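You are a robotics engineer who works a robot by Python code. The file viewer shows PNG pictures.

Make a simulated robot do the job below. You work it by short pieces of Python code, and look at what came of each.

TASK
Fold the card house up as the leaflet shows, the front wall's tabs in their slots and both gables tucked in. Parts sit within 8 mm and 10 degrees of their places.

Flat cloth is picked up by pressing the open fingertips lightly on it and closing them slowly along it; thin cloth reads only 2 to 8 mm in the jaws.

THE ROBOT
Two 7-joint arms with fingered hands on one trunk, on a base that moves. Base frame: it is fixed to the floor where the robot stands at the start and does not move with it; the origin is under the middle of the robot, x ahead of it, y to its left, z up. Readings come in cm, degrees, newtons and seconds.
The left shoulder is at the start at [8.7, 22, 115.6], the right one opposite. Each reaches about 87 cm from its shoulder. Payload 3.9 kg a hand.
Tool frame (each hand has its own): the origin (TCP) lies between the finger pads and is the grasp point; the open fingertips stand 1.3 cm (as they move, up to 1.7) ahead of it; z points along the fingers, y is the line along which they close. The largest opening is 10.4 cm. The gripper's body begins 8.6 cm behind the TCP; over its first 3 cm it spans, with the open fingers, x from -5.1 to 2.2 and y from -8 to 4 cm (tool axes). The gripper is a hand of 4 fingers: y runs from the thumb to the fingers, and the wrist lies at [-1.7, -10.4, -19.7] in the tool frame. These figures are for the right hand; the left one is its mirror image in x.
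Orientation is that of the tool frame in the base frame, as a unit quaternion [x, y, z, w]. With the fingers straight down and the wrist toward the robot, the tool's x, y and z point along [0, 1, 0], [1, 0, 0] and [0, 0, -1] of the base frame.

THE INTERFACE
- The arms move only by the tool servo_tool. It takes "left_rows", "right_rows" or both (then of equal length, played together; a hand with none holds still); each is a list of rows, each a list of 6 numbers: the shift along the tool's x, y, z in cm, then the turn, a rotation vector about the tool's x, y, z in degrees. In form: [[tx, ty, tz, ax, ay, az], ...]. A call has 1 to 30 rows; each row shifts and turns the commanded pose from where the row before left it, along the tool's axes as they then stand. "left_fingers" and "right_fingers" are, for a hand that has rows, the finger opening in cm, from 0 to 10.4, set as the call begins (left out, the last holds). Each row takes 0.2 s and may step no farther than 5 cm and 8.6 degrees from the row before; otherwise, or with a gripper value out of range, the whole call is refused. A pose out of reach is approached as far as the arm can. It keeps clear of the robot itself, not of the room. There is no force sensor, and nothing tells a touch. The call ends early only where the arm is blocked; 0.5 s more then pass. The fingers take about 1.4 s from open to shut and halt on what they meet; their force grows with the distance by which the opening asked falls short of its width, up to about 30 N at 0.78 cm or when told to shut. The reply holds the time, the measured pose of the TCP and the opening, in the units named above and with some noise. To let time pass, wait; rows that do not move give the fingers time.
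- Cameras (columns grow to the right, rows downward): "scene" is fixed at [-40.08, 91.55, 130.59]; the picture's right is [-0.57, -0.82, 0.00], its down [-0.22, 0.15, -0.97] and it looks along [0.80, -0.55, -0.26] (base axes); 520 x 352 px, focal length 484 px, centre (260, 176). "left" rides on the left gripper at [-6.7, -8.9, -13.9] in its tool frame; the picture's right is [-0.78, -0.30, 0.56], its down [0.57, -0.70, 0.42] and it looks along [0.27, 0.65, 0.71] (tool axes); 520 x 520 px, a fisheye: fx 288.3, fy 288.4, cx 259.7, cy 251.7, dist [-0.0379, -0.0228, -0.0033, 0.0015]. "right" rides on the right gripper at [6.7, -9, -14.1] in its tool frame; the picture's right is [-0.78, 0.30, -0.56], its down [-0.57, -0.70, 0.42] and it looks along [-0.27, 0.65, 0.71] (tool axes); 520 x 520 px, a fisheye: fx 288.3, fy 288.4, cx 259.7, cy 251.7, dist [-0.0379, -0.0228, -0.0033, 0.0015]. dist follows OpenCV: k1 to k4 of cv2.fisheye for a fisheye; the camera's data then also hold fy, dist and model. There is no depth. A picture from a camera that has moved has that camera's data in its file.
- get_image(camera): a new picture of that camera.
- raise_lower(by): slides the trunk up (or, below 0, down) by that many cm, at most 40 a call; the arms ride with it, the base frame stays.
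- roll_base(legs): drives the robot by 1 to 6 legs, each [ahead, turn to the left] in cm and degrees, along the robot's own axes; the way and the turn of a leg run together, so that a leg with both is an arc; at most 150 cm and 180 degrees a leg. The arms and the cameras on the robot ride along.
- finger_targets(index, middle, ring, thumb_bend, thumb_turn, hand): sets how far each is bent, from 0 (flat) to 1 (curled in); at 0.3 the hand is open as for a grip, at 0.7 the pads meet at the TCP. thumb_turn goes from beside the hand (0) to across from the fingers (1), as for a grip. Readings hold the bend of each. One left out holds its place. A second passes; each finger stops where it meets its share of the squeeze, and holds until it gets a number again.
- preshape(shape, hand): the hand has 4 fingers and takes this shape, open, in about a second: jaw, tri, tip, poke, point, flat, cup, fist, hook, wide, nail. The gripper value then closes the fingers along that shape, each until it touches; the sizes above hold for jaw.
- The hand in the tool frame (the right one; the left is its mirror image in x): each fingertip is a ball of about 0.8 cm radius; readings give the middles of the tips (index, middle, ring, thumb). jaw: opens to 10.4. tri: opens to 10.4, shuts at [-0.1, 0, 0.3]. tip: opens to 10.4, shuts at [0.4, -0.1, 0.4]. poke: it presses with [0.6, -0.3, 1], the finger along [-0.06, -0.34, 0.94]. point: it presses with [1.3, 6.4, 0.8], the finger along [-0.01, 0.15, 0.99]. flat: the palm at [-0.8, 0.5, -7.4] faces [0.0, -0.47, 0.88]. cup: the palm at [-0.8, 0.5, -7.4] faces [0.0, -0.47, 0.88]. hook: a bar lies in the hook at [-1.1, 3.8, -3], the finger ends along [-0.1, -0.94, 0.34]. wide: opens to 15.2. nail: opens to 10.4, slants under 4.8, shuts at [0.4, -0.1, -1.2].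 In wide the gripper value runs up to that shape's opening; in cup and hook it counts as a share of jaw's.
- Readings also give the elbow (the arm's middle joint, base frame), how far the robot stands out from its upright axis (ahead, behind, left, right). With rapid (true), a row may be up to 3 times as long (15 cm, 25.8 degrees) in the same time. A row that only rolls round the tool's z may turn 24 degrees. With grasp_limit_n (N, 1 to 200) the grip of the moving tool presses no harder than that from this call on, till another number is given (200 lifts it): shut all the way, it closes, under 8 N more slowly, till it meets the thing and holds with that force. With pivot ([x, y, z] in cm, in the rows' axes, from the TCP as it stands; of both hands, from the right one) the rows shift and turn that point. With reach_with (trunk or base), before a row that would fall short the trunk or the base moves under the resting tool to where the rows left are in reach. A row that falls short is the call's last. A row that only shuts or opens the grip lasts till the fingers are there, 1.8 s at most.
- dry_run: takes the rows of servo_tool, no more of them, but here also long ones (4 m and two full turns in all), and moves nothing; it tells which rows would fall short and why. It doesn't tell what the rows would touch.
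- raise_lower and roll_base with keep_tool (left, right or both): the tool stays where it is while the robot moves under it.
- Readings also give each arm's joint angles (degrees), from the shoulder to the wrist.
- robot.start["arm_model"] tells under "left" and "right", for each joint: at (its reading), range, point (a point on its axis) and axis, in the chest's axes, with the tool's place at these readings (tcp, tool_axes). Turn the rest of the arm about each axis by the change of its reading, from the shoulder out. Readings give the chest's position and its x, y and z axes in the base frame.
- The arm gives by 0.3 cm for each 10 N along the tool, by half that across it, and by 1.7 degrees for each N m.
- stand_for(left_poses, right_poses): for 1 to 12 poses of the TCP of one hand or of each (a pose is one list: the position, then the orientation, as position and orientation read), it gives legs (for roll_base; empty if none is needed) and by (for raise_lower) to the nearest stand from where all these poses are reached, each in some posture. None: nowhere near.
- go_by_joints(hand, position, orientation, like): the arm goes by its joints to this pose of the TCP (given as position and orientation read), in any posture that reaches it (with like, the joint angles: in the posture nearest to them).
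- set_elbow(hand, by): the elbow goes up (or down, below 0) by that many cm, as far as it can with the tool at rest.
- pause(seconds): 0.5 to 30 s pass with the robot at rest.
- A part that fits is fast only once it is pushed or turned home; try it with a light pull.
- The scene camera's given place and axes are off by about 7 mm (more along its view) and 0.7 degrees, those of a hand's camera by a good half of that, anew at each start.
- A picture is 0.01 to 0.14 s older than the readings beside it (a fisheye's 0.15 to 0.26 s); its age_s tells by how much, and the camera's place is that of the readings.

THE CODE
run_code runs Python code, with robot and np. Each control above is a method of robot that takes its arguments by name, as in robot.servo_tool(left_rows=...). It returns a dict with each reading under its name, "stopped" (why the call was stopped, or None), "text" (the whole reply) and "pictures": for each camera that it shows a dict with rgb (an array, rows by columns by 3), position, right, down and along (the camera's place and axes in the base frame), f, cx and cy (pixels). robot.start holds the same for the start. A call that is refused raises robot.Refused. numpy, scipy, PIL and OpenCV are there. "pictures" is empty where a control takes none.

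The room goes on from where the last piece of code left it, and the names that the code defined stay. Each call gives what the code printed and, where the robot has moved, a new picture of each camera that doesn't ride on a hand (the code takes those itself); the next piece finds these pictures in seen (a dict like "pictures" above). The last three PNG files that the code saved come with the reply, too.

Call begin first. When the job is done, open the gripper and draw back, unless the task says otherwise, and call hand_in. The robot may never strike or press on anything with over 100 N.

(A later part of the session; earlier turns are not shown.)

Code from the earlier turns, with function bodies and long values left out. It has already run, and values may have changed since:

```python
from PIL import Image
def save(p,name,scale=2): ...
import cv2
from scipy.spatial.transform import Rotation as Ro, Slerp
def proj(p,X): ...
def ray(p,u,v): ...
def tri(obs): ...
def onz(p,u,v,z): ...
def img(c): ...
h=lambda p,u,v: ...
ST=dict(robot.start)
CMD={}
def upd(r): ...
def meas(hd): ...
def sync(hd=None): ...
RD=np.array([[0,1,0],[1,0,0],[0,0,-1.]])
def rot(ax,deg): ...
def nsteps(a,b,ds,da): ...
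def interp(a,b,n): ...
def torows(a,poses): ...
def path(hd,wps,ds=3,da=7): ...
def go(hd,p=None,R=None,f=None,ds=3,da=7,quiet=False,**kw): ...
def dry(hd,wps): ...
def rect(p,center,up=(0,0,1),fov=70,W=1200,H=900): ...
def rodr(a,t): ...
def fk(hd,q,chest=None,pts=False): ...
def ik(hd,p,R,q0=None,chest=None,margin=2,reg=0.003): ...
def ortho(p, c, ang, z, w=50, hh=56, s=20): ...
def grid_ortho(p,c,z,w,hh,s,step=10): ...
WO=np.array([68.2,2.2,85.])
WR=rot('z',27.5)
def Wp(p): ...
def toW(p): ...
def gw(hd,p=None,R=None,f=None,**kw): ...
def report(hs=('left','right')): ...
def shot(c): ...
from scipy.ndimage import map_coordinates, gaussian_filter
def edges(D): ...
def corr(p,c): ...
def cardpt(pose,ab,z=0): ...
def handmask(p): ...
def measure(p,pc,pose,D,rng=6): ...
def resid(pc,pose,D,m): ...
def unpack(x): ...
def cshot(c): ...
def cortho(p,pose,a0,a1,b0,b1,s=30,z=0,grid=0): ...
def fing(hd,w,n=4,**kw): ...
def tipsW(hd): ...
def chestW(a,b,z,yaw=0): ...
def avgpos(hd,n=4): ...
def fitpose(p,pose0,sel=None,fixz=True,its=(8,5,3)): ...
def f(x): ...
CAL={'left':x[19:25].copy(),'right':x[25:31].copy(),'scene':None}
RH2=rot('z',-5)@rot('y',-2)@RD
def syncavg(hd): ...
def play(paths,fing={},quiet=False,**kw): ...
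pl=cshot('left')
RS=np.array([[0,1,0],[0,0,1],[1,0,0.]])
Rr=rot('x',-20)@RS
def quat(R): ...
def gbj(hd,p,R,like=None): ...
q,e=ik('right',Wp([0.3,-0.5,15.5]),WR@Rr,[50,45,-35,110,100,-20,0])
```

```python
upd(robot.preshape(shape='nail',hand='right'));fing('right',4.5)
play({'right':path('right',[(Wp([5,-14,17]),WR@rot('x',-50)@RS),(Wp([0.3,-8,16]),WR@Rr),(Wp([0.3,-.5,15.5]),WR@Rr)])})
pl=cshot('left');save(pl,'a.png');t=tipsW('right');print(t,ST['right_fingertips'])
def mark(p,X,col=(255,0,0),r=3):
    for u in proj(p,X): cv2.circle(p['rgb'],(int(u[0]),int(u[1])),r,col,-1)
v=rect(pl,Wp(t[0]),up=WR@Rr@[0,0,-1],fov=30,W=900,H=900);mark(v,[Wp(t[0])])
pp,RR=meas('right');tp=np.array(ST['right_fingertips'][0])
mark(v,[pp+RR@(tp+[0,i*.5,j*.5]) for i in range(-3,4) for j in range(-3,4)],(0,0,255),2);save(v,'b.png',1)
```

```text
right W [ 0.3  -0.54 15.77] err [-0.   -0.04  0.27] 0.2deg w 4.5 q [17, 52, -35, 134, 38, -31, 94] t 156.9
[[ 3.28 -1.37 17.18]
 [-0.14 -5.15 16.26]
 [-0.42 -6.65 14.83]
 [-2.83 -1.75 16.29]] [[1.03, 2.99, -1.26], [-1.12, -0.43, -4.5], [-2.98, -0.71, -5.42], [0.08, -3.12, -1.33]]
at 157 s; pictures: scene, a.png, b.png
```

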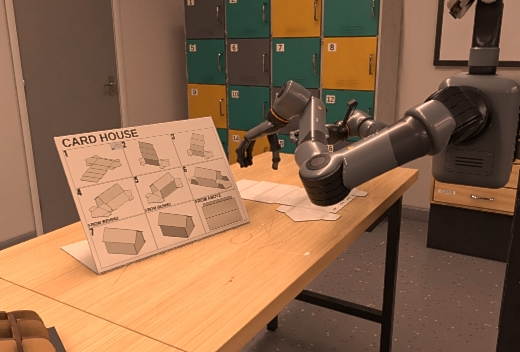

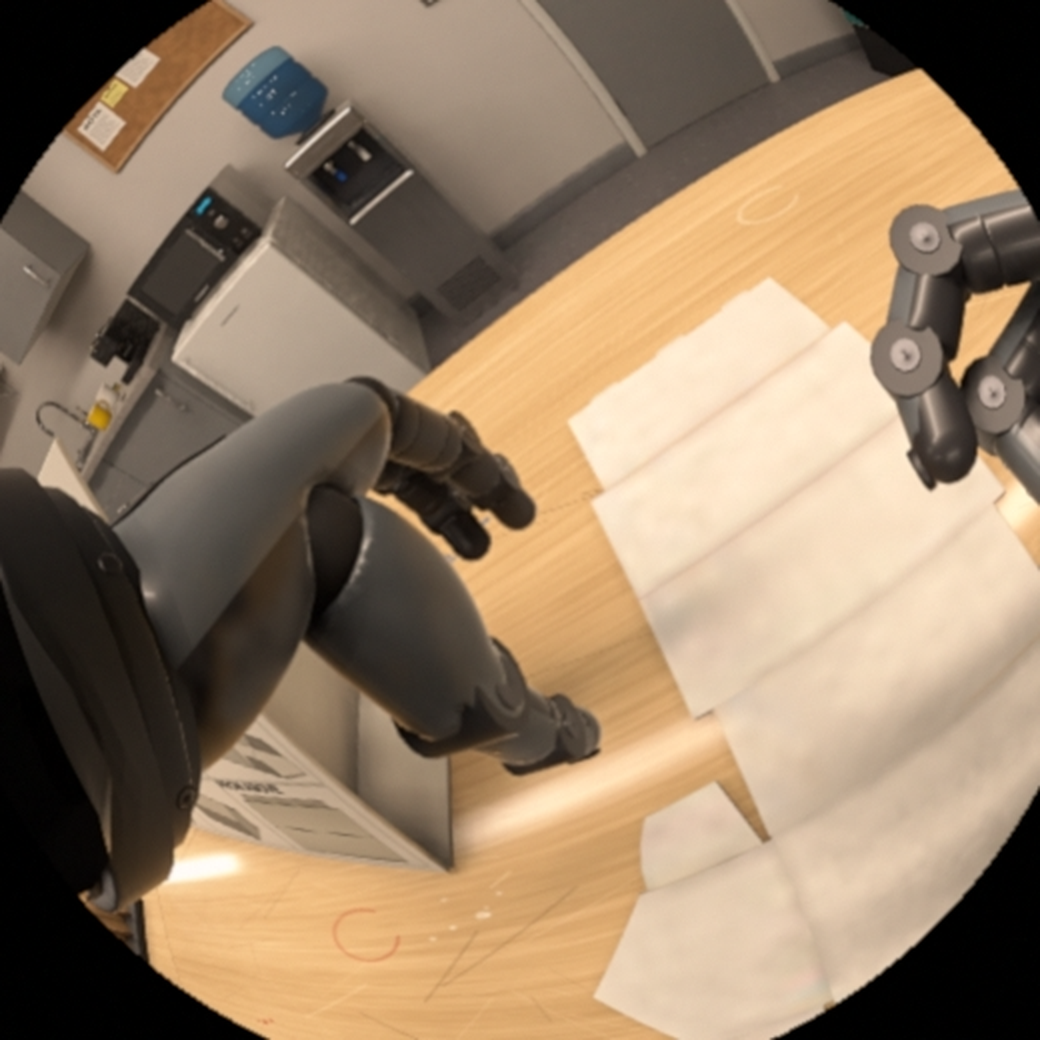

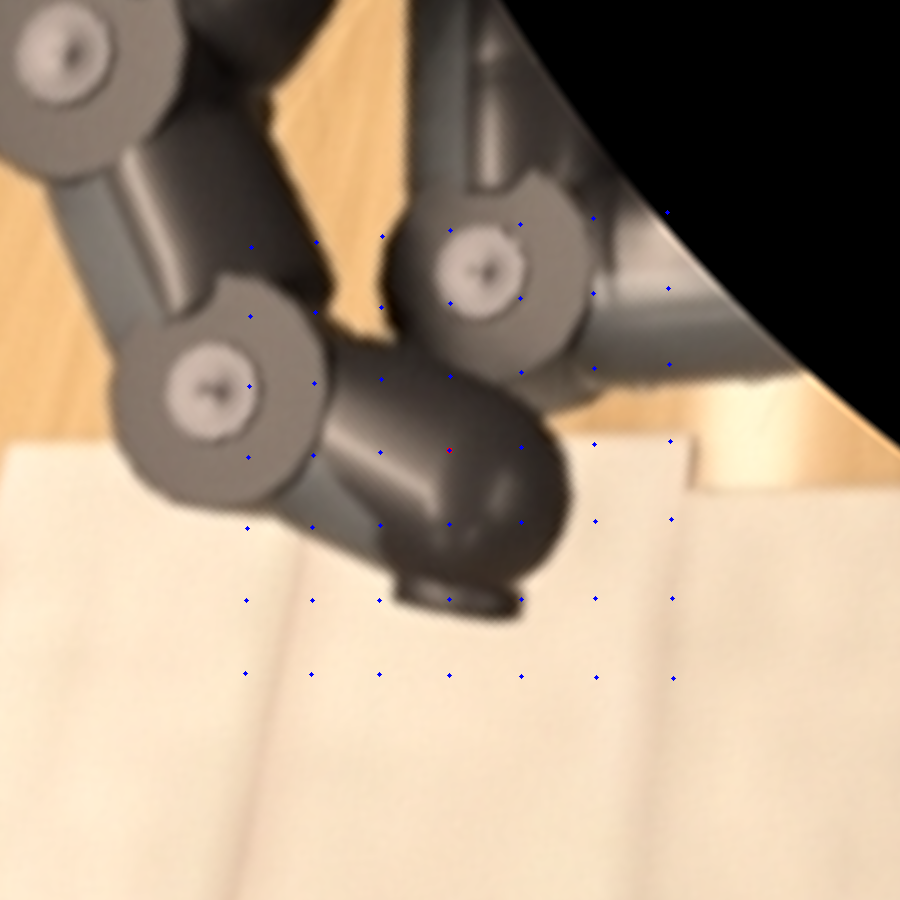

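```python
import time
play({'right':path('right',[(Wp([0.3,-9,16]),WR@Rr),(Wp([8,-14,15]),WR@rot('x',-50)@RS),(Wp([18,-8,12]),WR@RD)])})
upd(robot.finger_targets(hand='right',thumb_bend=0.0,thumb_turn=0.3))
RH2=rot('z',-8)@rot('y',-3.3)@RD
gw('left',[-9.3,2.2,6],RH2,f=7)
b=ST['left_bend'];print(b,ST['left_fingertips'])
upd(robot.finger_targets(hand='left',index=b[0],middle=b[1],ring=b[2],thumb_bend=b[3],thumb_turn=1.0));print(ST['left_bend'],ST['left_fingertips'])
pl=cshot('left');PC=fitpose(pl,[-.4,-.2,-1.7,.28])[0];print(PC,tipsW('left'))
```

```text
right W [17.88 -8.09 12.14] err [-0.12 -0.09  0.14] 0.2deg w 4.5 q [71, 45, -64, 94, 49, -75, 64] t 160.7
left W [-9.31  2.11  5.89] err [-0.01 -0.09 -0.11] 0.2deg w 6.94 q [35, 43, -62, 143, 12, -101, 76] t 164.0
[0.43, 0.43, 0.43, 0.43, 0.99] [[-1.15, 4.27, 0.44], [1.12, 4.34, 0.45], [3.35, 4.39, 0.02], [0.0, -4.35, 0.3]]
[0.43, 0.43, 0.43, 0.43, 0.99] [[-1.15, 4.27, 0.44], [1.12, 4.34, 0.45], [3.35, 4.39, 0.02], [0.0, -4.35, 0.3]]
[-1.2  -0.2  -1.97  0.28] [[ -5.2    0.38   5.7 ]
 [ -4.81   2.61   5.68]
 [ -4.47   4.82   6.11]
 [-13.57   2.72   5.34]]
at 165 s; pictures: scene
```

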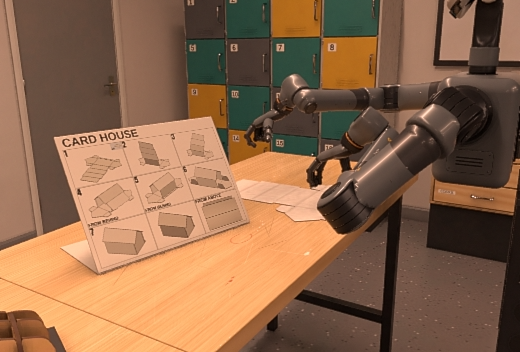

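```python
gw('left',[-9.9,2.4,2.2],RH2);gw('left',[-9.9,2.4,1.1],RH2,ds=.3);print(tipsW('left'),ST['left_fingertips'])
TI=np.array([1.0,2.9,-1.22])
def tp(tip,R,t=None): 
    t=TI if t is None else t
    return (Wp(np.array(tip,float)-R@t),WR@R)
def gt(hd,tip,R,t=None,**kw):
    p,Rb=tp(tip,R,t);return go(hd,p,Rb,**kw)
RN=rot('z',-2)@rot('y',7)@RD
print(ik('right',*tp([28.6,1.6,.6],RN)))
gt('right',[28.6,1.6,3],RN);gt('right',[28.6,1.6,.6],RN,ds=.5);print(tipsW('right'))
for a in(27.8,27.4,27.1,26.8):
    gt('right',[a,1.6,.6],RN,ds=.2);print(ST['right_fingertips'][0],tipsW('right')[0],tipsW('left')[3])
pl=cshot('left');print(fitpose(pl,PC));save(pl,'a.png')
```

```text
left W [-9.86  2.35  2.11] err [ 0.04 -0.05 -0.09] 0.2deg w 7.12 q [31, 44, -67, 141, 6, -96, 77] t 166.3
left W [-9.74  2.39  1.47] err [ 0.16 -0.01  0.37] 0.5deg w 7.12 q [31, 44, -67, 140, 6, -94, 77] t 167.4
[[ -5.65   0.65   1.25]
 [ -5.27   2.88   1.23]
 [ -4.93   5.09   1.65]
 [-14.03   2.99   0.95]] [[-1.15, 4.27, 0.44], [1.12, 4.34, 0.45], [3.35, 4.39, 0.02], [0.0, -4.35, 0.3]]
(array([ 80.24,   5.1 , -75.3 ,  29.64,  61.31, -57.16,  49.24]), 0.022627626337036043)
right W [25.3  0.7  2.4] err [-0.24 -0.01  0.26] 0.1deg w 11.44 q [80, 9, -71, 38, 57, -62, 51] t 169.3
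right W [25.37  0.86 -0.12] err [-0.17  0.15  0.14] 0.2deg w 11.43 q [79, 6, -72, 32, 57, -58, 50] t 171.6
[[28.37  1.76  0.78]
 [25.44 -0.27  4.4 ]
 [25.21 -2.12  5.34]
 [20.   10.22  5.63]]
right W [24.61  0.66 -0.06] err [-0.13 -0.04  0.2 ] 0.2deg w 11.47 q [77, 10, -72, 41, 54, -60, 54] t 172.9
[1.01, 3.02, -1.24] [27.79  1.56  0.81] [-14.09   3.06   0.99]
right W [24.14  0.55 -0.24] err [-0.2  -0.15  0.02] 0.2deg w 11.46 q [76, 12, -72, 44, 53, -62, 55] t 173.8
[1.01, 3.02, -1.24] [27.32  1.45  0.63] [-13.97   3.44   0.95]
right W [23.94  0.64 -0.04] err [-0.1  -0.07  0.22] 0.3deg w 11.47 q [76, 12, -71, 46, 53, -62, 56] t 174.8
[1.01, 3.02, -1.24] [27.12  1.53  0.84] [-14.44   2.06   1.02]
right W [23.62  0.76 -0.06] err [-0.12  0.05  0.2 ] 0.4deg w 11.54 q [75, 14, -71, 48, 52, -62, 57] t 175.5
[0.95, 3.14, -1.21] [26.91  1.61  0.78] [-14.45   2.05   1.03]
(array([-1.92, -0.05, -2.04,  0.28]), 132, np.float64(0.23122530928462787))
at 176 s; pictures: scene, a.png
```

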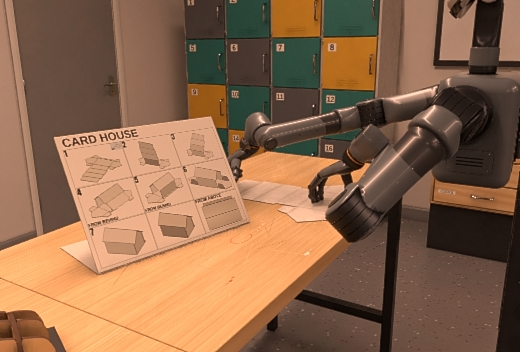

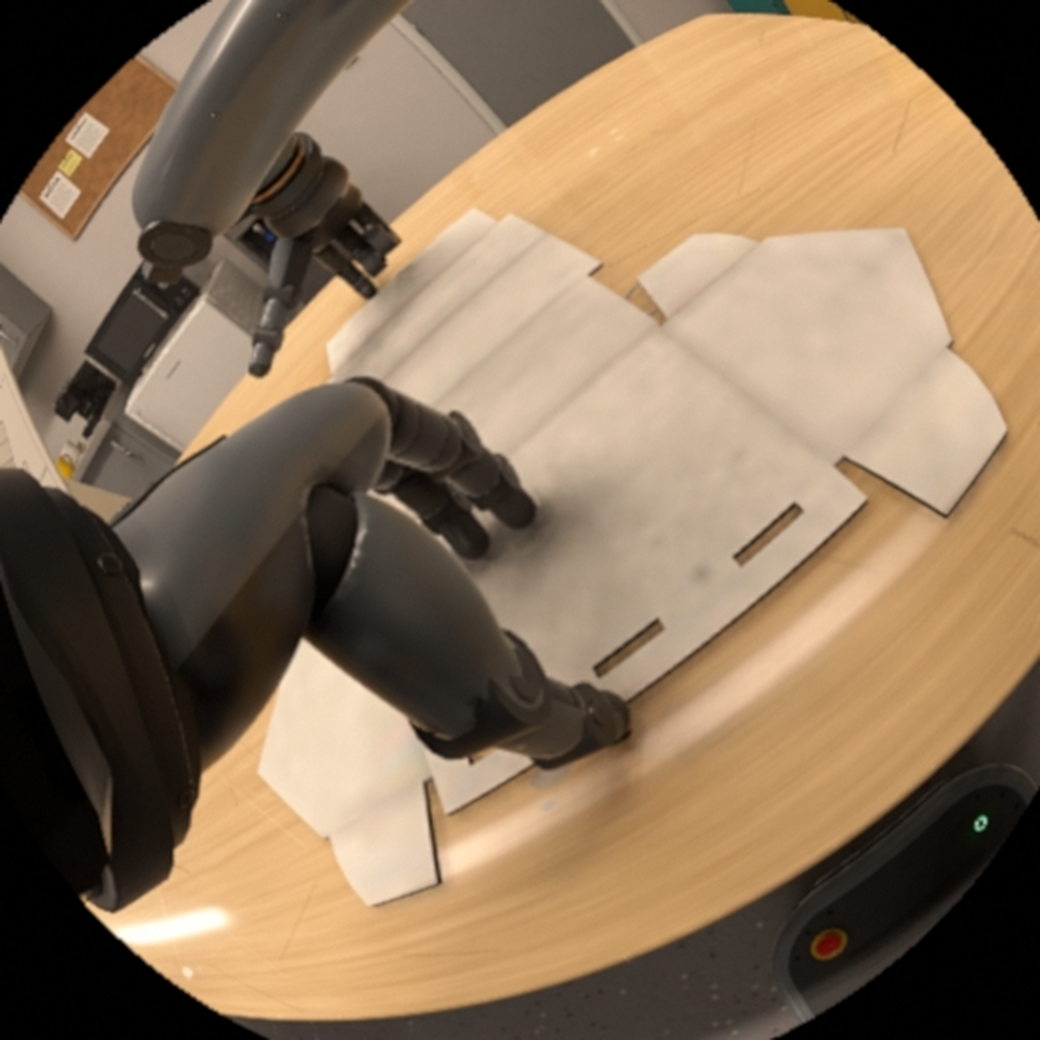

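```python
ims=[]
def qshot(c):
    r=upd(robot.get_image(camera=c));p=r['pictures'][c];p['cam']=c;return corr(p,CAL[c])
for hs in((0,.15,.3,.5),(.7,.9,1.1),(1.4,1.7,2.0),(2.3,2.6,3.0)):
    play({'right':[tp([26.6-min(h*.3,.15)-h*h/13,1.6,.72+h],RN) for h in hs]},quiet=True)
    pl=qshot('left');print(ST['right_fingertips'][0],tipsW('right')[0],tipsW('left')[3])
    ims.append(rect(pl,Wp([24,1,2]),fov=30,W=700,H=450)['rgb'])
Image.fromarray(np.vstack([np.hstack(ims[:2]),np.hstack(ims[2:])])).save('b.png');save(cshot('left'),'a.png')
```

```text
[0.97, 3.26, -1.05] [26.7   1.49  1.18] [-14.44   2.07   1.03]
[0.96, 3.41, -1.11] [26.88  1.46  1.82] [-14.45   2.07   1.03]
[0.96, 3.41, -1.11] [26.68  1.5   2.71] [-14.45   2.07   1.02]
[0.95, 3.45, -1.07] [26.32  1.29  3.52] [-14.67   2.08   0.98]
at 181 s; pictures: scene, b.png, a.png
```

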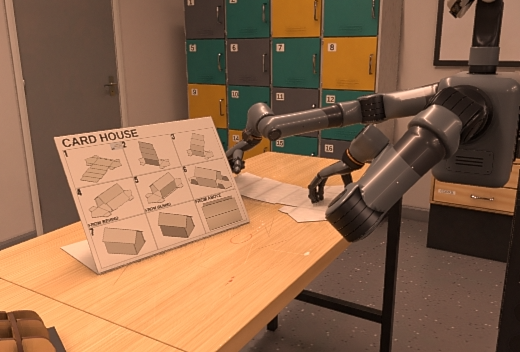

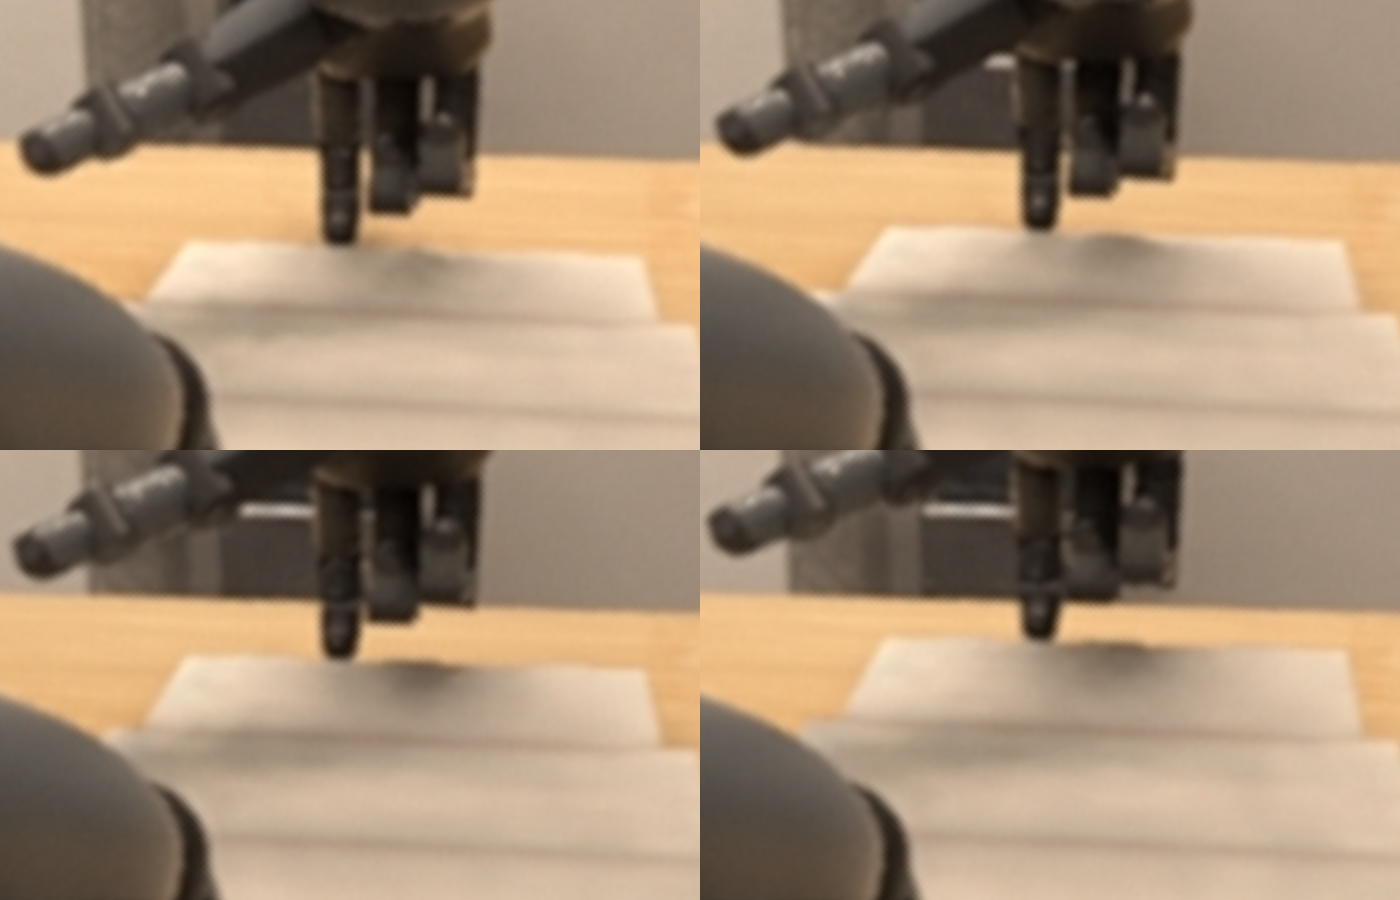

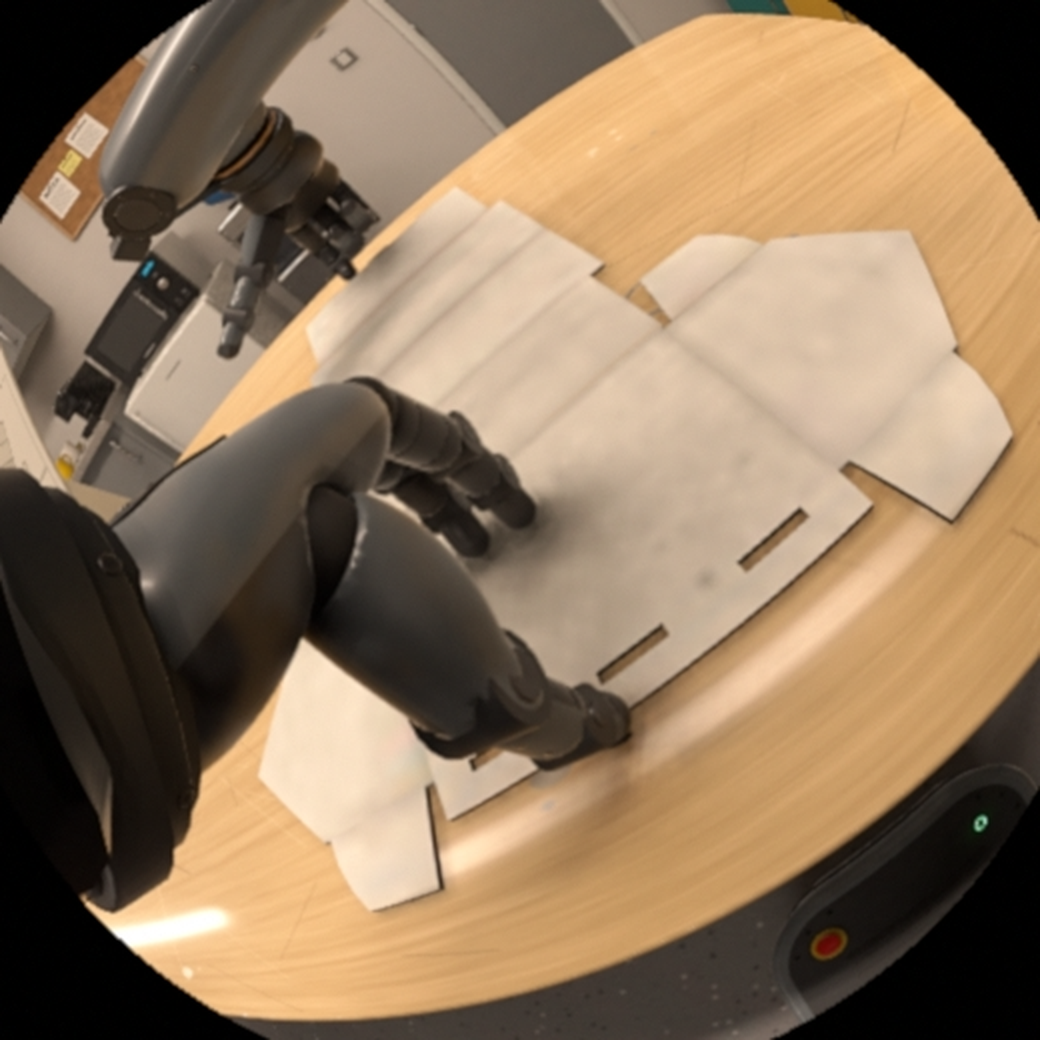

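```python
H0=0.15;LEN=[6.97,7.17,7.17,6.84];HW=[8.6,9.68,9.68,8.6];TH=0.25
def chain(h,zc=-TH/2):
    P=[np.array([H0,zc])];ang=0;A=[]
    for L,t in zip(LEN,h):
        ang+=t;A.append(ang);P.append(P[-1]+L*np.array([np.cos(np.radians(ang)),np.sin(np.radians(ang))]))
    return np.array(P),A
GB=8.55
def model(pose,h,g=(0,0),fl=(0,0,0,0),side=1):
    # side=1: inner (printed up) face, -1: outer face ; returns dict name->polygon (base frame)
    out={};P,A=chain(h);o=side*TH/2
    for i,n in enumerate(['back','roof1','roof2','front']):
        nn=np.array([-np.sin(np.radians(A[i])),np.cos(np.radians(A[i]))])*o;p,q=P[i]+nn,P[i+1]+nn;w=HW[i]
        out[n]=np.array([[p[0],w,p[1]],[q[0],w,q[1]],[q[0],-w,q[1]],[p[0],-w,p[1]]])
    out['floor']=np.array([[0.1,8.55,0],[0.1,-8.55,0],[-12.24,-8.55,0],[-12.24,8.55,0]])
    for k,b in enumerate((-5.5,0,5.5)): out['slot%d'%k]=np.array([[-10.6,b+1.3,0],[-10.6,b-1.3,0],[-11.1,b-1.3,0],[-11.1,b+1.3,0]])
    for s,nm,ga,fs in((1,'L',g[0],fl[:2]),(-1,'R',g[1],fl[2:])):
        c,sn=np.cos(np.radians(ga)),np.sin(np.radians(ga))
        def G(pts): 
            pts=np.array(pts,float);return np.c_[pts[:,0],s*(GB+(pts[:,1]-GB)*c-pts[:,2]*sn),-TH/2+(pts[:,1]-GB)*sn+pts[:,2]*c]
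        out['gable'+nm]=G([[0,GB,o],[0,15.29,o],[-5.34,19.81,o],[-10.68,15.29,o],[-10.68,GB,o]])
        for a0,d,fa,k in((-0.1,1,fs[0],'b'),(-10.58,-1,fs[1],'f')):
            cf,sf=np.cos(np.radians(fa)),np.sin(np.radians(fa))
            out['flap'+nm+k]=G([[a0+d*(r*cf-o*sf),b,r*sf+o*cf] for r,b in((0,9.0),(3.83,9.9),(3.83,13.7),(2.0,14.6),(0,14.9))])
    Rz=rot('z',pose[2])
    return {k:WO+(v@Rz.T+[pose[0],pose[1],pose[3]])@WR.T for k,v in out.items()}
def overlay(p,M,keys=None,col=(255,0,0)):
    im=np.asarray(p['rgb']).copy()
    for k,v in M.items():
        if keys and not k.startswith(tuple(keys)): continue
        pts=np.vstack([np.linspace(v[i],v[(i+1)%len(v)],8) for i in range(len(v))])
        if ((pts-p['position'])@p['along']).min()<0.5: continue
        cv2.polylines(im,[(proj(p,pts)*16).astype('int32')],True,col,1,cv2.LINE_AA,4)
    return im
def big(p,s=2):
    q=dict(p);q['rgb']=cv2.resize(np.asarray(p['rgb']),None,fx=s,fy=s,interpolation=cv2.INTER_CUBIC)
    for k in('f','fy'):
        if k in q:q[k]=p[k]*s
    q['cx']=(p['cx']+.5)*s-.5;q['cy']=(p['cy']+.5)*s-.5;return q
def png(im,n): Image.fromarray(np.asarray(im)).save(n)
pl=cshot('left');PC=fitpose(pl,[-2,0,-2,.28],sel=[7,8,9,10,11,12,13,14])[0];print(PC)
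def toC(p,pose=None):
    pose=PC if pose is None else pose
    return (np.array(p,float)-[pose[0],pose[1],pose[3]])@rot('z',pose[2])
def onb(p,u,v,b,pose=None):
    pose=PC if pose is None else pose
    o=toC(toW(p['position']),pose);d=(ray(p,u,v)@WR)@rot('z',pose[2]);return o+d*(b-o[1])/d[1]
v=rect(pl,Wp([12,-6,2]),fov=50,W=1200,H=800);png(overlay(v,model(PC,[0,5,4,3])),'b.png')
```

```text
[-2.18 -0.08 -2.18  0.28]
at 181 s; pictures: scene, b.png
```

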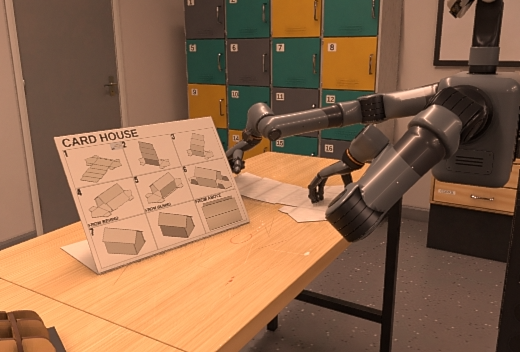

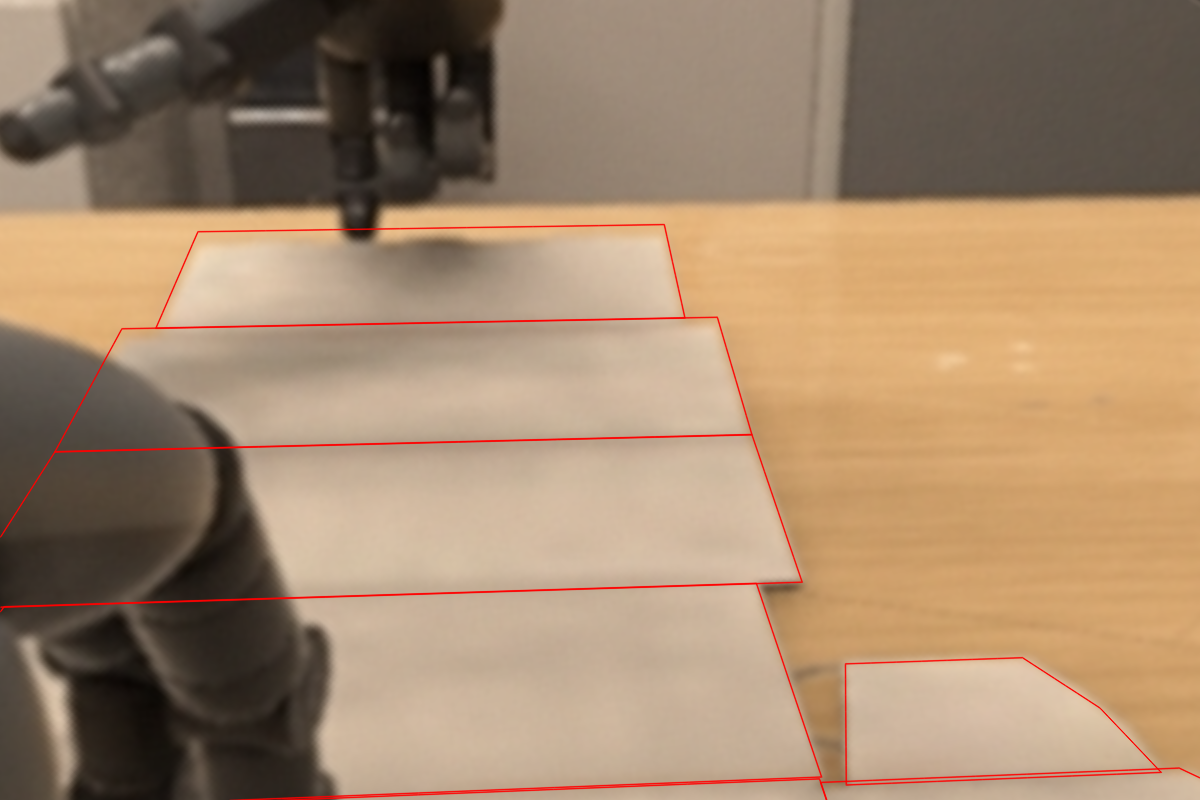

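```python
def edgeimg(p,sig):
    I=np.asarray(p['rgb']).astype(float);I=I[...,2]
    return gaussian_filter(I,sig,order=(0,1)),gaussian_filter(I,sig,order=(1,0))
def samp(M,sel):
    A=[];T=[]
    for k,idx in sel.items():
        v=M[k]
        for i in idx:
            a,b=v[i],v[(i+1)%len(v)];n=max(2,int(round(np.linalg.norm(b-a)/.6)))
            s=np.linspace(.06,.94,n)[:,None];A.append(a+(b-a)*s);T.append(np.tile((b-a)/np.linalg.norm(b-a)*.1,(n,1)))
    return np.vstack(A),np.vstack(T)
from scipy.optimize import minimize
STRIP={'back':[0,2],'roof1':[0,2],'roof2':[0,2],'front':[0,1,2]}
def fitgen(ps,fn,x0,sel,sigs=(3,1.5,.8),step=3.):
    x=np.array(x0,float);masks=[handmask2(p) for p in ps]
    for sg in sigs:
        G=[edgeimg(p,sg) for p in ps]
        def cost(x):
            A,T=samp(fn(x),sel);c=0
            for p,(gx,gy),mk in zip(ps,G,masks):
                u=proj(p,A);t=proj(p,A+T)-u;t/=np.linalg.norm(t,axis=1)[:,None]+1e-9;co=u[:,::-1].T
                g=np.abs(map_coordinates(gx,co,order=1)*t[:,1]-map_coordinates(gy,co,order=1)*t[:,0])*map_coordinates(mk,co,order=1)
                c-=np.sqrt(g*sg+1).sum()
            return c
        st=np.ones(len(x))*step*sg/3
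        x=minimize(cost,x,method='Nelder-Mead',options=dict(initial_simplex=np.vstack([x,x+np.diag(st)]),xatol=.02,fatol=.02,maxfev=500)).x
    return x
def handmask2(p):
    g=np.asarray(p['rgb']).astype(float).max(2)
    m=(gaussian_filter(g,1)<60).astype('uint8');m=cv2.morphologyEx(m,cv2.MORPH_OPEN,np.ones((5,5),'uint8'))
    return 1.-cv2.dilate(m,np.ones((9,9),'uint8'))
def fitstrip(ps,h0,side=1,sel=STRIP,**kw):
    A=fitgen(ps,lambda A:model(PC,np.diff(np.r_[0,A]),side=side),np.cumsum(h0),sel,**kw);return np.diff(np.r_[0,A])
HH=fitstrip([pl],[0,5,3,1]);print(HH)
def arctip(th,R): return [-2.03+R*np.cos(np.radians(th))+.45,1.6+(1-np.cos(np.radians(th)))*1.0,.15+R*np.sin(np.radians(th))+.6]
print(arctip(6.2,27.45),toW(CMD['right'][0])+RN@TI)
th0=6.2
for th,Rr_ in((14,27.4),(24,27.35),(35,27.3)):
    play({'right':[tp(arctip(t,Rr_),RN) for t in np.linspace(th0,th,7)[1:]]},quiet=True);
    pl=cshot('left');HH=fitstrip([pl],HH+[th-th0,0,0,0]);th0=th;print(th,HH,ST['right_fingertips'][0],tipsW('right')[0],tipsW('left')[3])
png(overlay(big(pl),model(PC,HH)),'a.png')
```

```text
[0.65 2.79 4.31 2.73]
[np.float64(25.709443961040055), np.float64(1.6058490360276847), np.float64(3.714582314130327)] [25.76  1.6   3.72]
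14 [ 0.14  6.59 16.55  1.39] [1.04, 3.42, -1.1] [25.31  1.66  7.47] [-14.69   2.09   0.98]
24 [ 6.03  9.58 19.14  3.5 ] [1.01, 3.17, -1.11] [23.55  1.47 11.85] [-14.7    2.09   0.98]
35 [ 23.37 -27.2   73.44 -17.41] [1.0, 2.96, -1.21] [20.71  1.78 16.6 ] [-14.52   2.13   0.98]
at 187 s; pictures: scene, a.png
```

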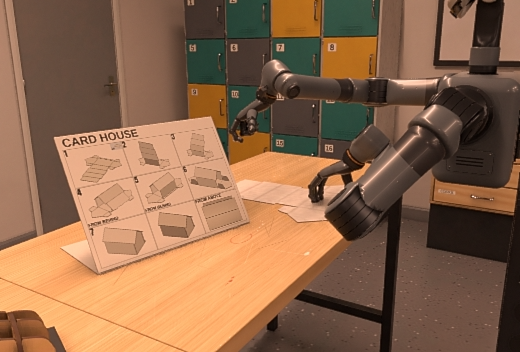

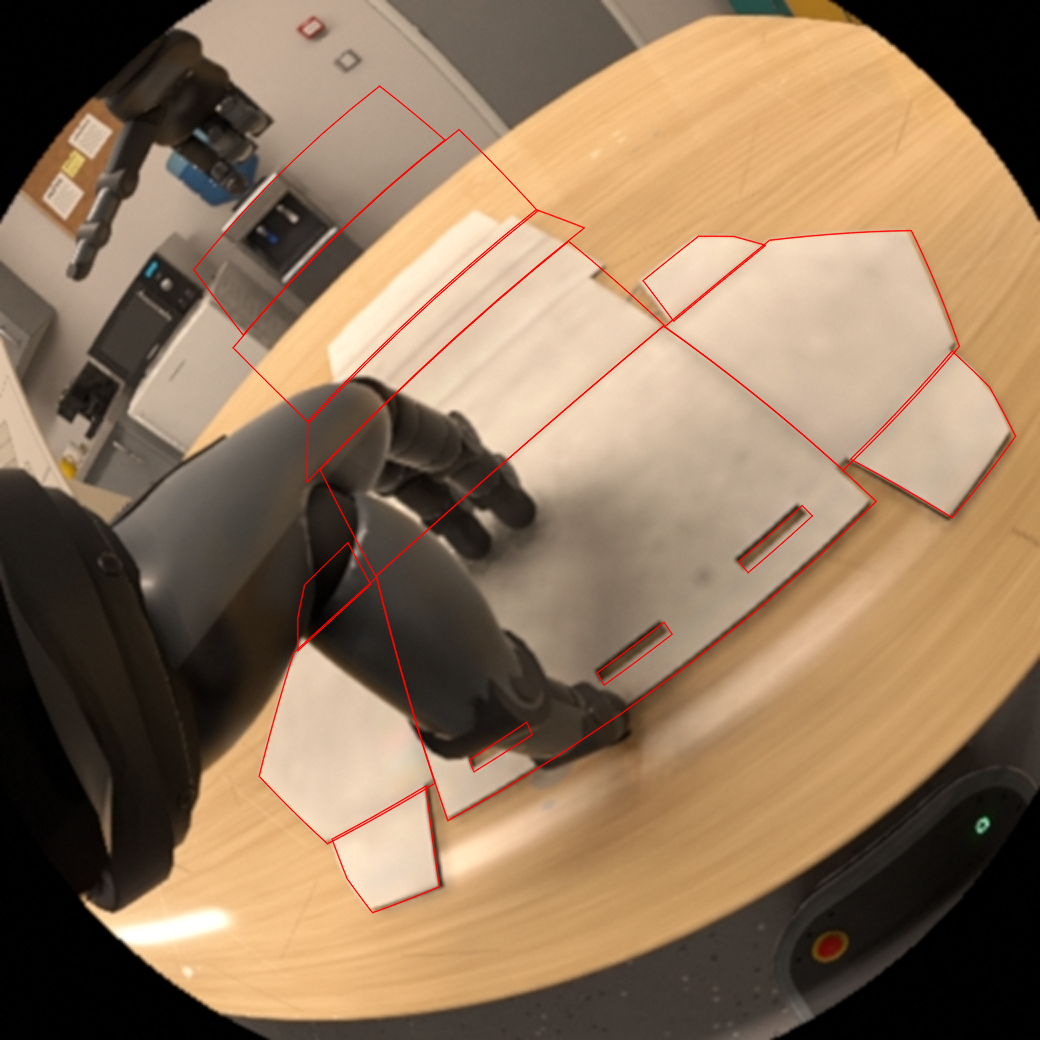

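```python
gt('right',[8,-3,16],rot('z',70)@RD)
ims=[]
for b in(0,.15,.3,.5,.65,.72,.78,.84):
    upd(robot.finger_targets(hand='right',middle=b));upd(robot.pause(seconds=.6));print(b,ST['right_fingertips'],ST['right_bend'])
    pl=qshot('left');ims.append(rect(pl,Wp([8,-3,18]),fov=45,W=390,H=390)['rgb'])
png(np.vstack([np.hstack(ims[:4]),np.hstack(ims[4:])]),'b.png')
```

```text
right W [ 7.77 -6.1  14.92] err [-0.18 -0.03  0.14] 0.3deg w 11.48 q [64, 54, -48, 104, 91, -68, -12] t 189.9
0 [[1.0, 2.96, -1.21], [-1.11, 3.27, -0.8], [-2.98, -0.71, -5.42], [9.18, -6.32, -5.03]] [0.62, 0.56, 0.95, 0.03, 0.28]
0.15 [[1.0, 2.96, -1.21], [-1.11, 7.62, -0.18], [-2.98, -0.71, -5.42], [9.2, -6.39, -5.11]] [0.62, 0.21, 0.95, 0.03, 0.28]
0.3 [[1.0, 2.96, -1.21], [-1.07, 6.03, 0.38], [-2.98, -0.71, -5.42], [9.2, -6.39, -5.11]] [0.62, 0.3, 0.95, 0.03, 0.28]
0.5 [[1.0, 2.96, -1.21], [-1.11, 3.36, 0.38], [-2.98, -0.71, -5.42], [9.2, -6.39, -5.11]] [0.62, 0.5, 0.95, 0.03, 0.28]
0.65 [[1.0, 2.96, -1.21], [-1.04, 1.33, 0.43], [-2.98, -0.71, -5.42], [9.2, -6.39, -5.11]] [0.62, 0.65, 0.95, 0.03, 0.28]
0.72 [[1.0, 2.96, -1.21], [-1.08, 0.49, 0.17], [-2.98, -0.71, -5.42], [9.2, -6.39, -5.11]] [0.62, 0.72, 0.95, 0.03, 0.28]
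0.78 [[1.0, 2.96, -1.21], [-1.03, -0.58, -1.18], [-2.98, -0.71, -5.42], [9.2, -6.39, -5.11]] [0.62, 0.78, 0.95, 0.02, 0.28]
0.84 [[1.0, 2.96, -1.21], [-1.09, -1.18, -2.39], [-2.98, -0.71, -5.42], [9.2, -6.39, -5.11]] [0.62, 0.84, 0.95, 0.02, 0.28]
at 203 s; pictures: scene, b.png
```

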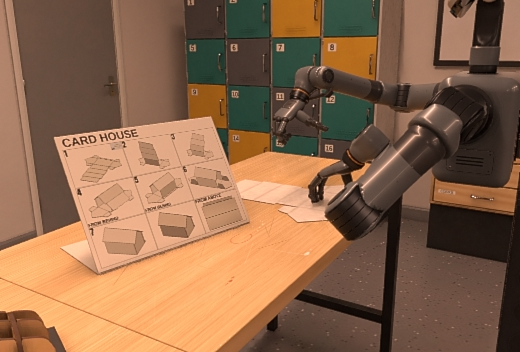

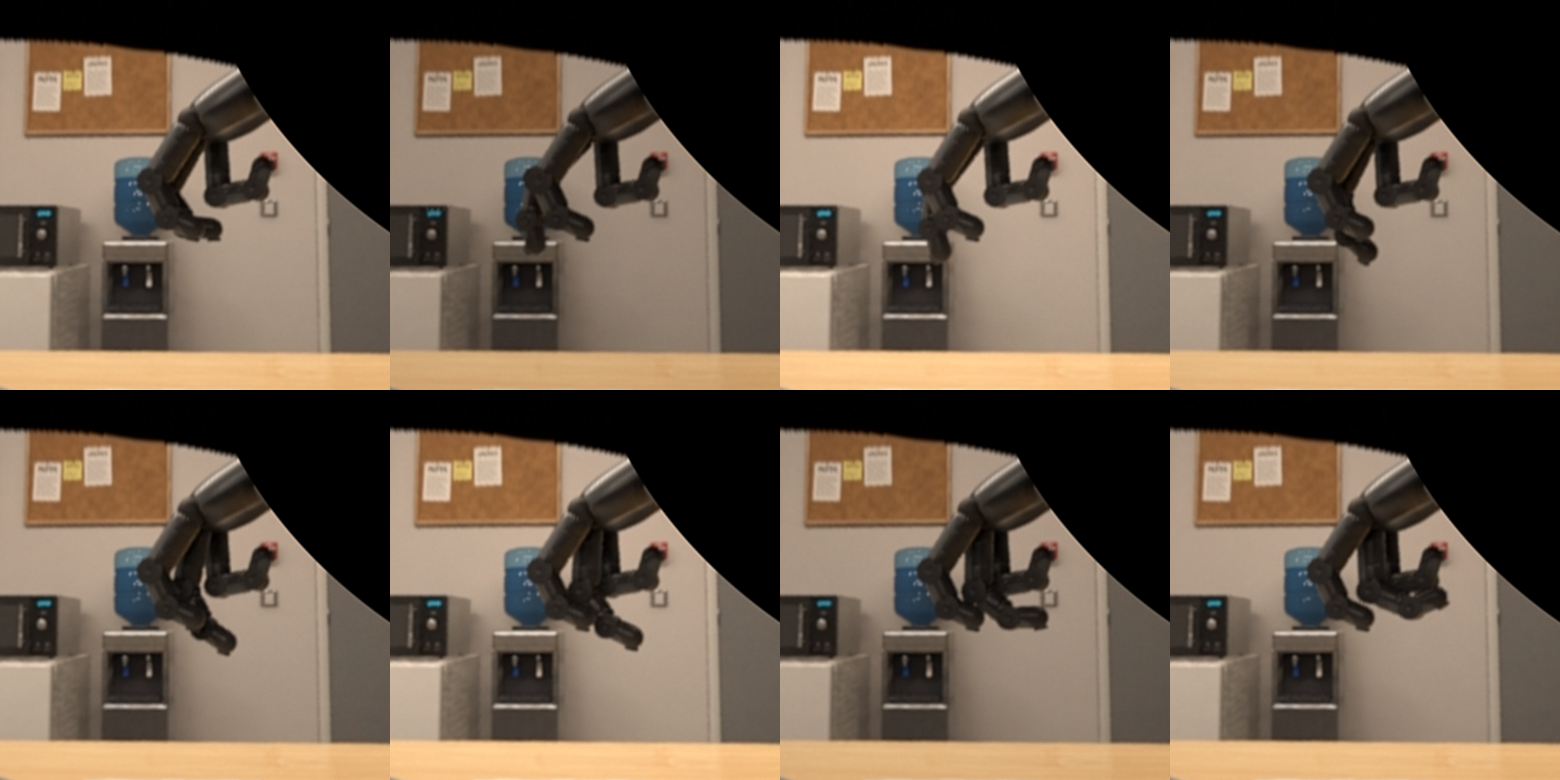

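```python
upd(robot.finger_targets(hand='right',middle=0,ring=0));upd(robot.pause(seconds=3));print(ST['right_fingertips'],ST['right_bend'])
pl=qshot('left');png(rect(pl,Wp([8,-1,18]),fov=45,W=800,H=600)['rgb'],'b.png')
PC=fitpose(pl,PC)[0];print(PC,fitstrip([pl],[0,0,0,0]),tipsW('left'))
```

```text
[[1.0, 2.96, -1.21], [-1.11, 10.65, -2.01], [-3.65, 8.3, -1.52], [9.2, -6.39, -5.11]] [0.62, 0.0, 0.13, 0.02, 0.28]
[-2.04  0.04 -1.95  0.28] [ 0.2  -0.79  1.01  0.12] [[ -5.92   0.72   1.24]
 [ -5.46   2.88   1.18]
 [ -5.2    5.16   1.63]
 [-14.51   2.12   0.98]]
at 207 s; pictures: scene, b.png
```

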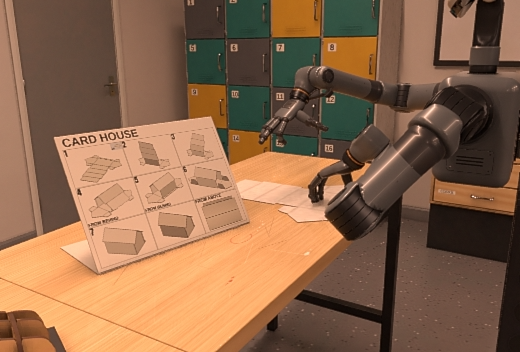

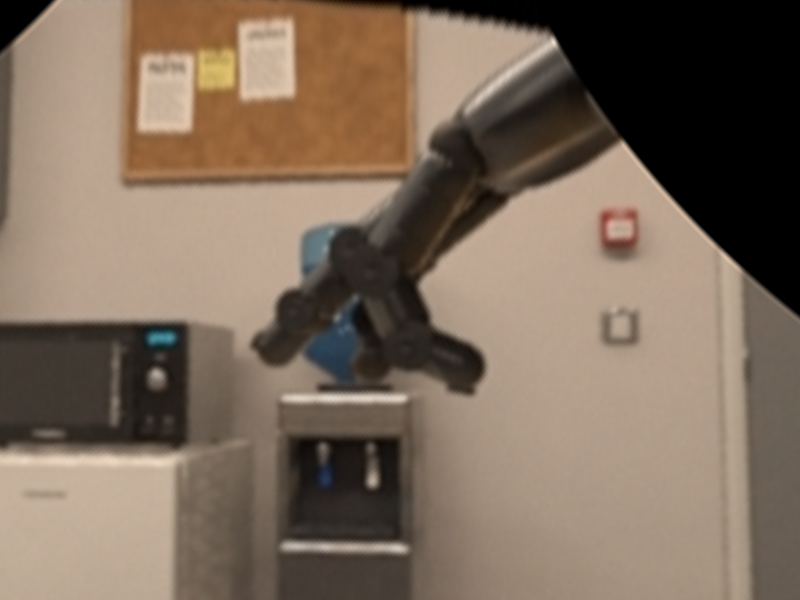

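```python
upd(robot.finger_targets(hand='right',ring=0));upd(robot.pause(seconds=1));print(ST['right_fingertips'],ST['right_bend'])
RN=rot('z',-2)@rot('y',5.5)@RD
gt('right',[20,0,12],RN)
gt('right',[27.8,1.7,3],RN);gt('right',[27.8,1.7,.6],RN,ds=.5);print(tipsW('right'))
for a in(27.0,26.6,26.3):
    gt('right',[a,1.7,.6],RN,ds=.2);print(ST['right_fingertips'][0],tipsW('right')[0],tipsW('left')[3])
ims=[]
for hs in((0,.15,.3,.5),(.7,.9,1.1,1.4,1.7,2.0),(2.3,2.6,3.0,3.5)):
    play({'right':[tp([26.25-min(h*.3,.15)-h*h/17,1.7,.72+h],RN) for h in hs]},quiet=True)
    pl=qshot('left');print(ST['right_fingertips'][0],tipsW('right')[0],tipsW('left')[3])
    ims.append(rect(pl,Wp([24,1,2]),fov=30,W=500,H=450)['rgb'])
png(np.hstack(ims),'b.png')
```

```text
[[1.0, 2.96, -1.21], [-1.11, 10.65, -2.01], [-3.99, 9.72, -2.44], [9.2, -6.39, -5.11]] [0.62, 0.0, 0.0, 0.02, 0.28]
right W [16.95 -0.91 11.27] err [-0.01 -0.02  0.21] 0.3deg w 11.48 q [74, 32, -64, 85, 51, -81, 67] t 211.7
right W [24.5   0.97  2.33] err [-0.27  0.16  0.27] 0.1deg w 11.48 q [77, 13, -70, 46, 52, -63, 56] t 213.2
right W [24.64  0.8  -0.19] err [-0.12 -0.    0.15] 0.3deg w 11.49 q [76, 11, -71, 43, 51, -60, 56] t 214.4
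[[27.74  1.7   0.74]
 [35.36 -0.67  0.76]
 [34.4  -3.53  1.35]
 [19.07 10.21  5.47]]
right W [23.97  0.83 -0.23] err [0.01 0.02 0.11] 0.3deg w 11.5 q [74, 13, -71, 48, 50, -62, 58] t 215.4
[1.0, 2.96, -1.21] [27.06  1.72  0.71] [-14.49   2.12   0.97]
right W [23.52  0.73 -0.13] err [-0.05 -0.07  0.21] 0.4deg w 11.63 q [74, 14, -71, 50, 49, -62, 59] t 216.1
[0.98, 3.14, -1.24] [26.79  1.6   0.83] [-14.49   2.12   0.97]
right W [23.2   0.76 -0.1 ] err [-0.06 -0.04  0.24] 0.4deg w 11.76 q [73, 15, -71, 52, 48, -63, 60] t 216.7
[0.9, 3.3, -1.08] [26.62  1.54  0.68] [-14.48   2.13   0.98]
[1.05, 3.43, -1.11] [26.7   1.48  1.16] [-14.47   2.13   0.98]
[1.03, 3.62, -1.05] [26.63  1.61  2.65] [-14.47   2.13   0.98]
[1.06, 3.69, -1.12] [26.27  1.58  4.3 ] [-14.5    2.06   0.98]
at 221 s; pictures: scene, b.png
```

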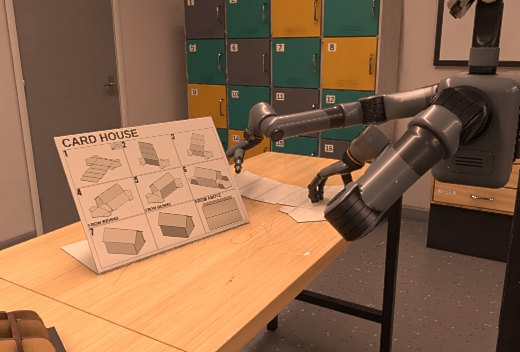

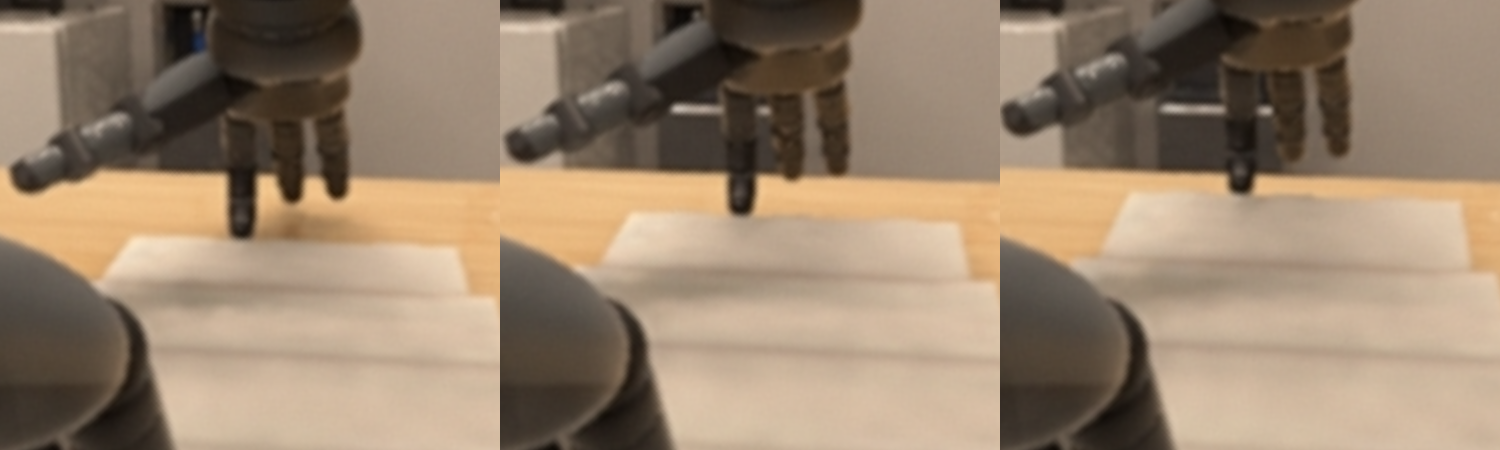

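```python
tipc=[25.4,1.7,4.3]
RN2=rot('x',10)@RN
gt('right',tipc,RN2,da=3);print(ST['right_fingertips'][0],tipsW('right')[0])
ims=[]
for b in(.3,.5,.62):
    upd(robot.finger_targets(hand='right',middle=b));print(ST['right_fingertips'],ST['right_bend'],tipsW('right')[:2])
    pl=qshot('left');ims.append(rect(pl,Wp([24,1,3]),fov=25,W=500,H=450)['rgb'])
png(np.hstack(ims),'b.png')
```

```text
right W [22.41  0.79  3.44] err [ 0.04 -0.19  0.22] 0.5deg w 11.95 q [71, 24, -65, 65, 51, -62, 63] t 221.7
[1.02, 3.66, -1.09] [26.19  1.52  4.33]
[[1.02, 3.66, -1.09], [-1.13, 6.83, 0.49], [-3.99, 9.72, -2.44], [9.2, -6.39, -5.11]] [0.55, 0.25, 0.0, 0.03, 0.28] [[26.19  1.51  4.33]
 [29.11 -0.41  2.11]]
[[1.02, 3.66, -1.09], [-1.08, 3.51, 0.53], [-3.99, 9.72, -2.44], [9.2, -6.39, -5.11]] [0.55, 0.49, 0.0, 0.02, 0.28] [[26.19  1.51  4.34]
 [25.81 -0.27  2.41]]
[[0.96, 3.31, -1.06], [-1.07, 2.6, 0.75], [-3.99, 9.72, -2.44], [9.2, -6.39, -5.11]] [0.58, 0.54, 0.0, 0.01, 0.28] [[26.02  1.36  4.44]
 [25.07 -0.3   2.38]]
at 225 s; pictures: scene, b.png
```

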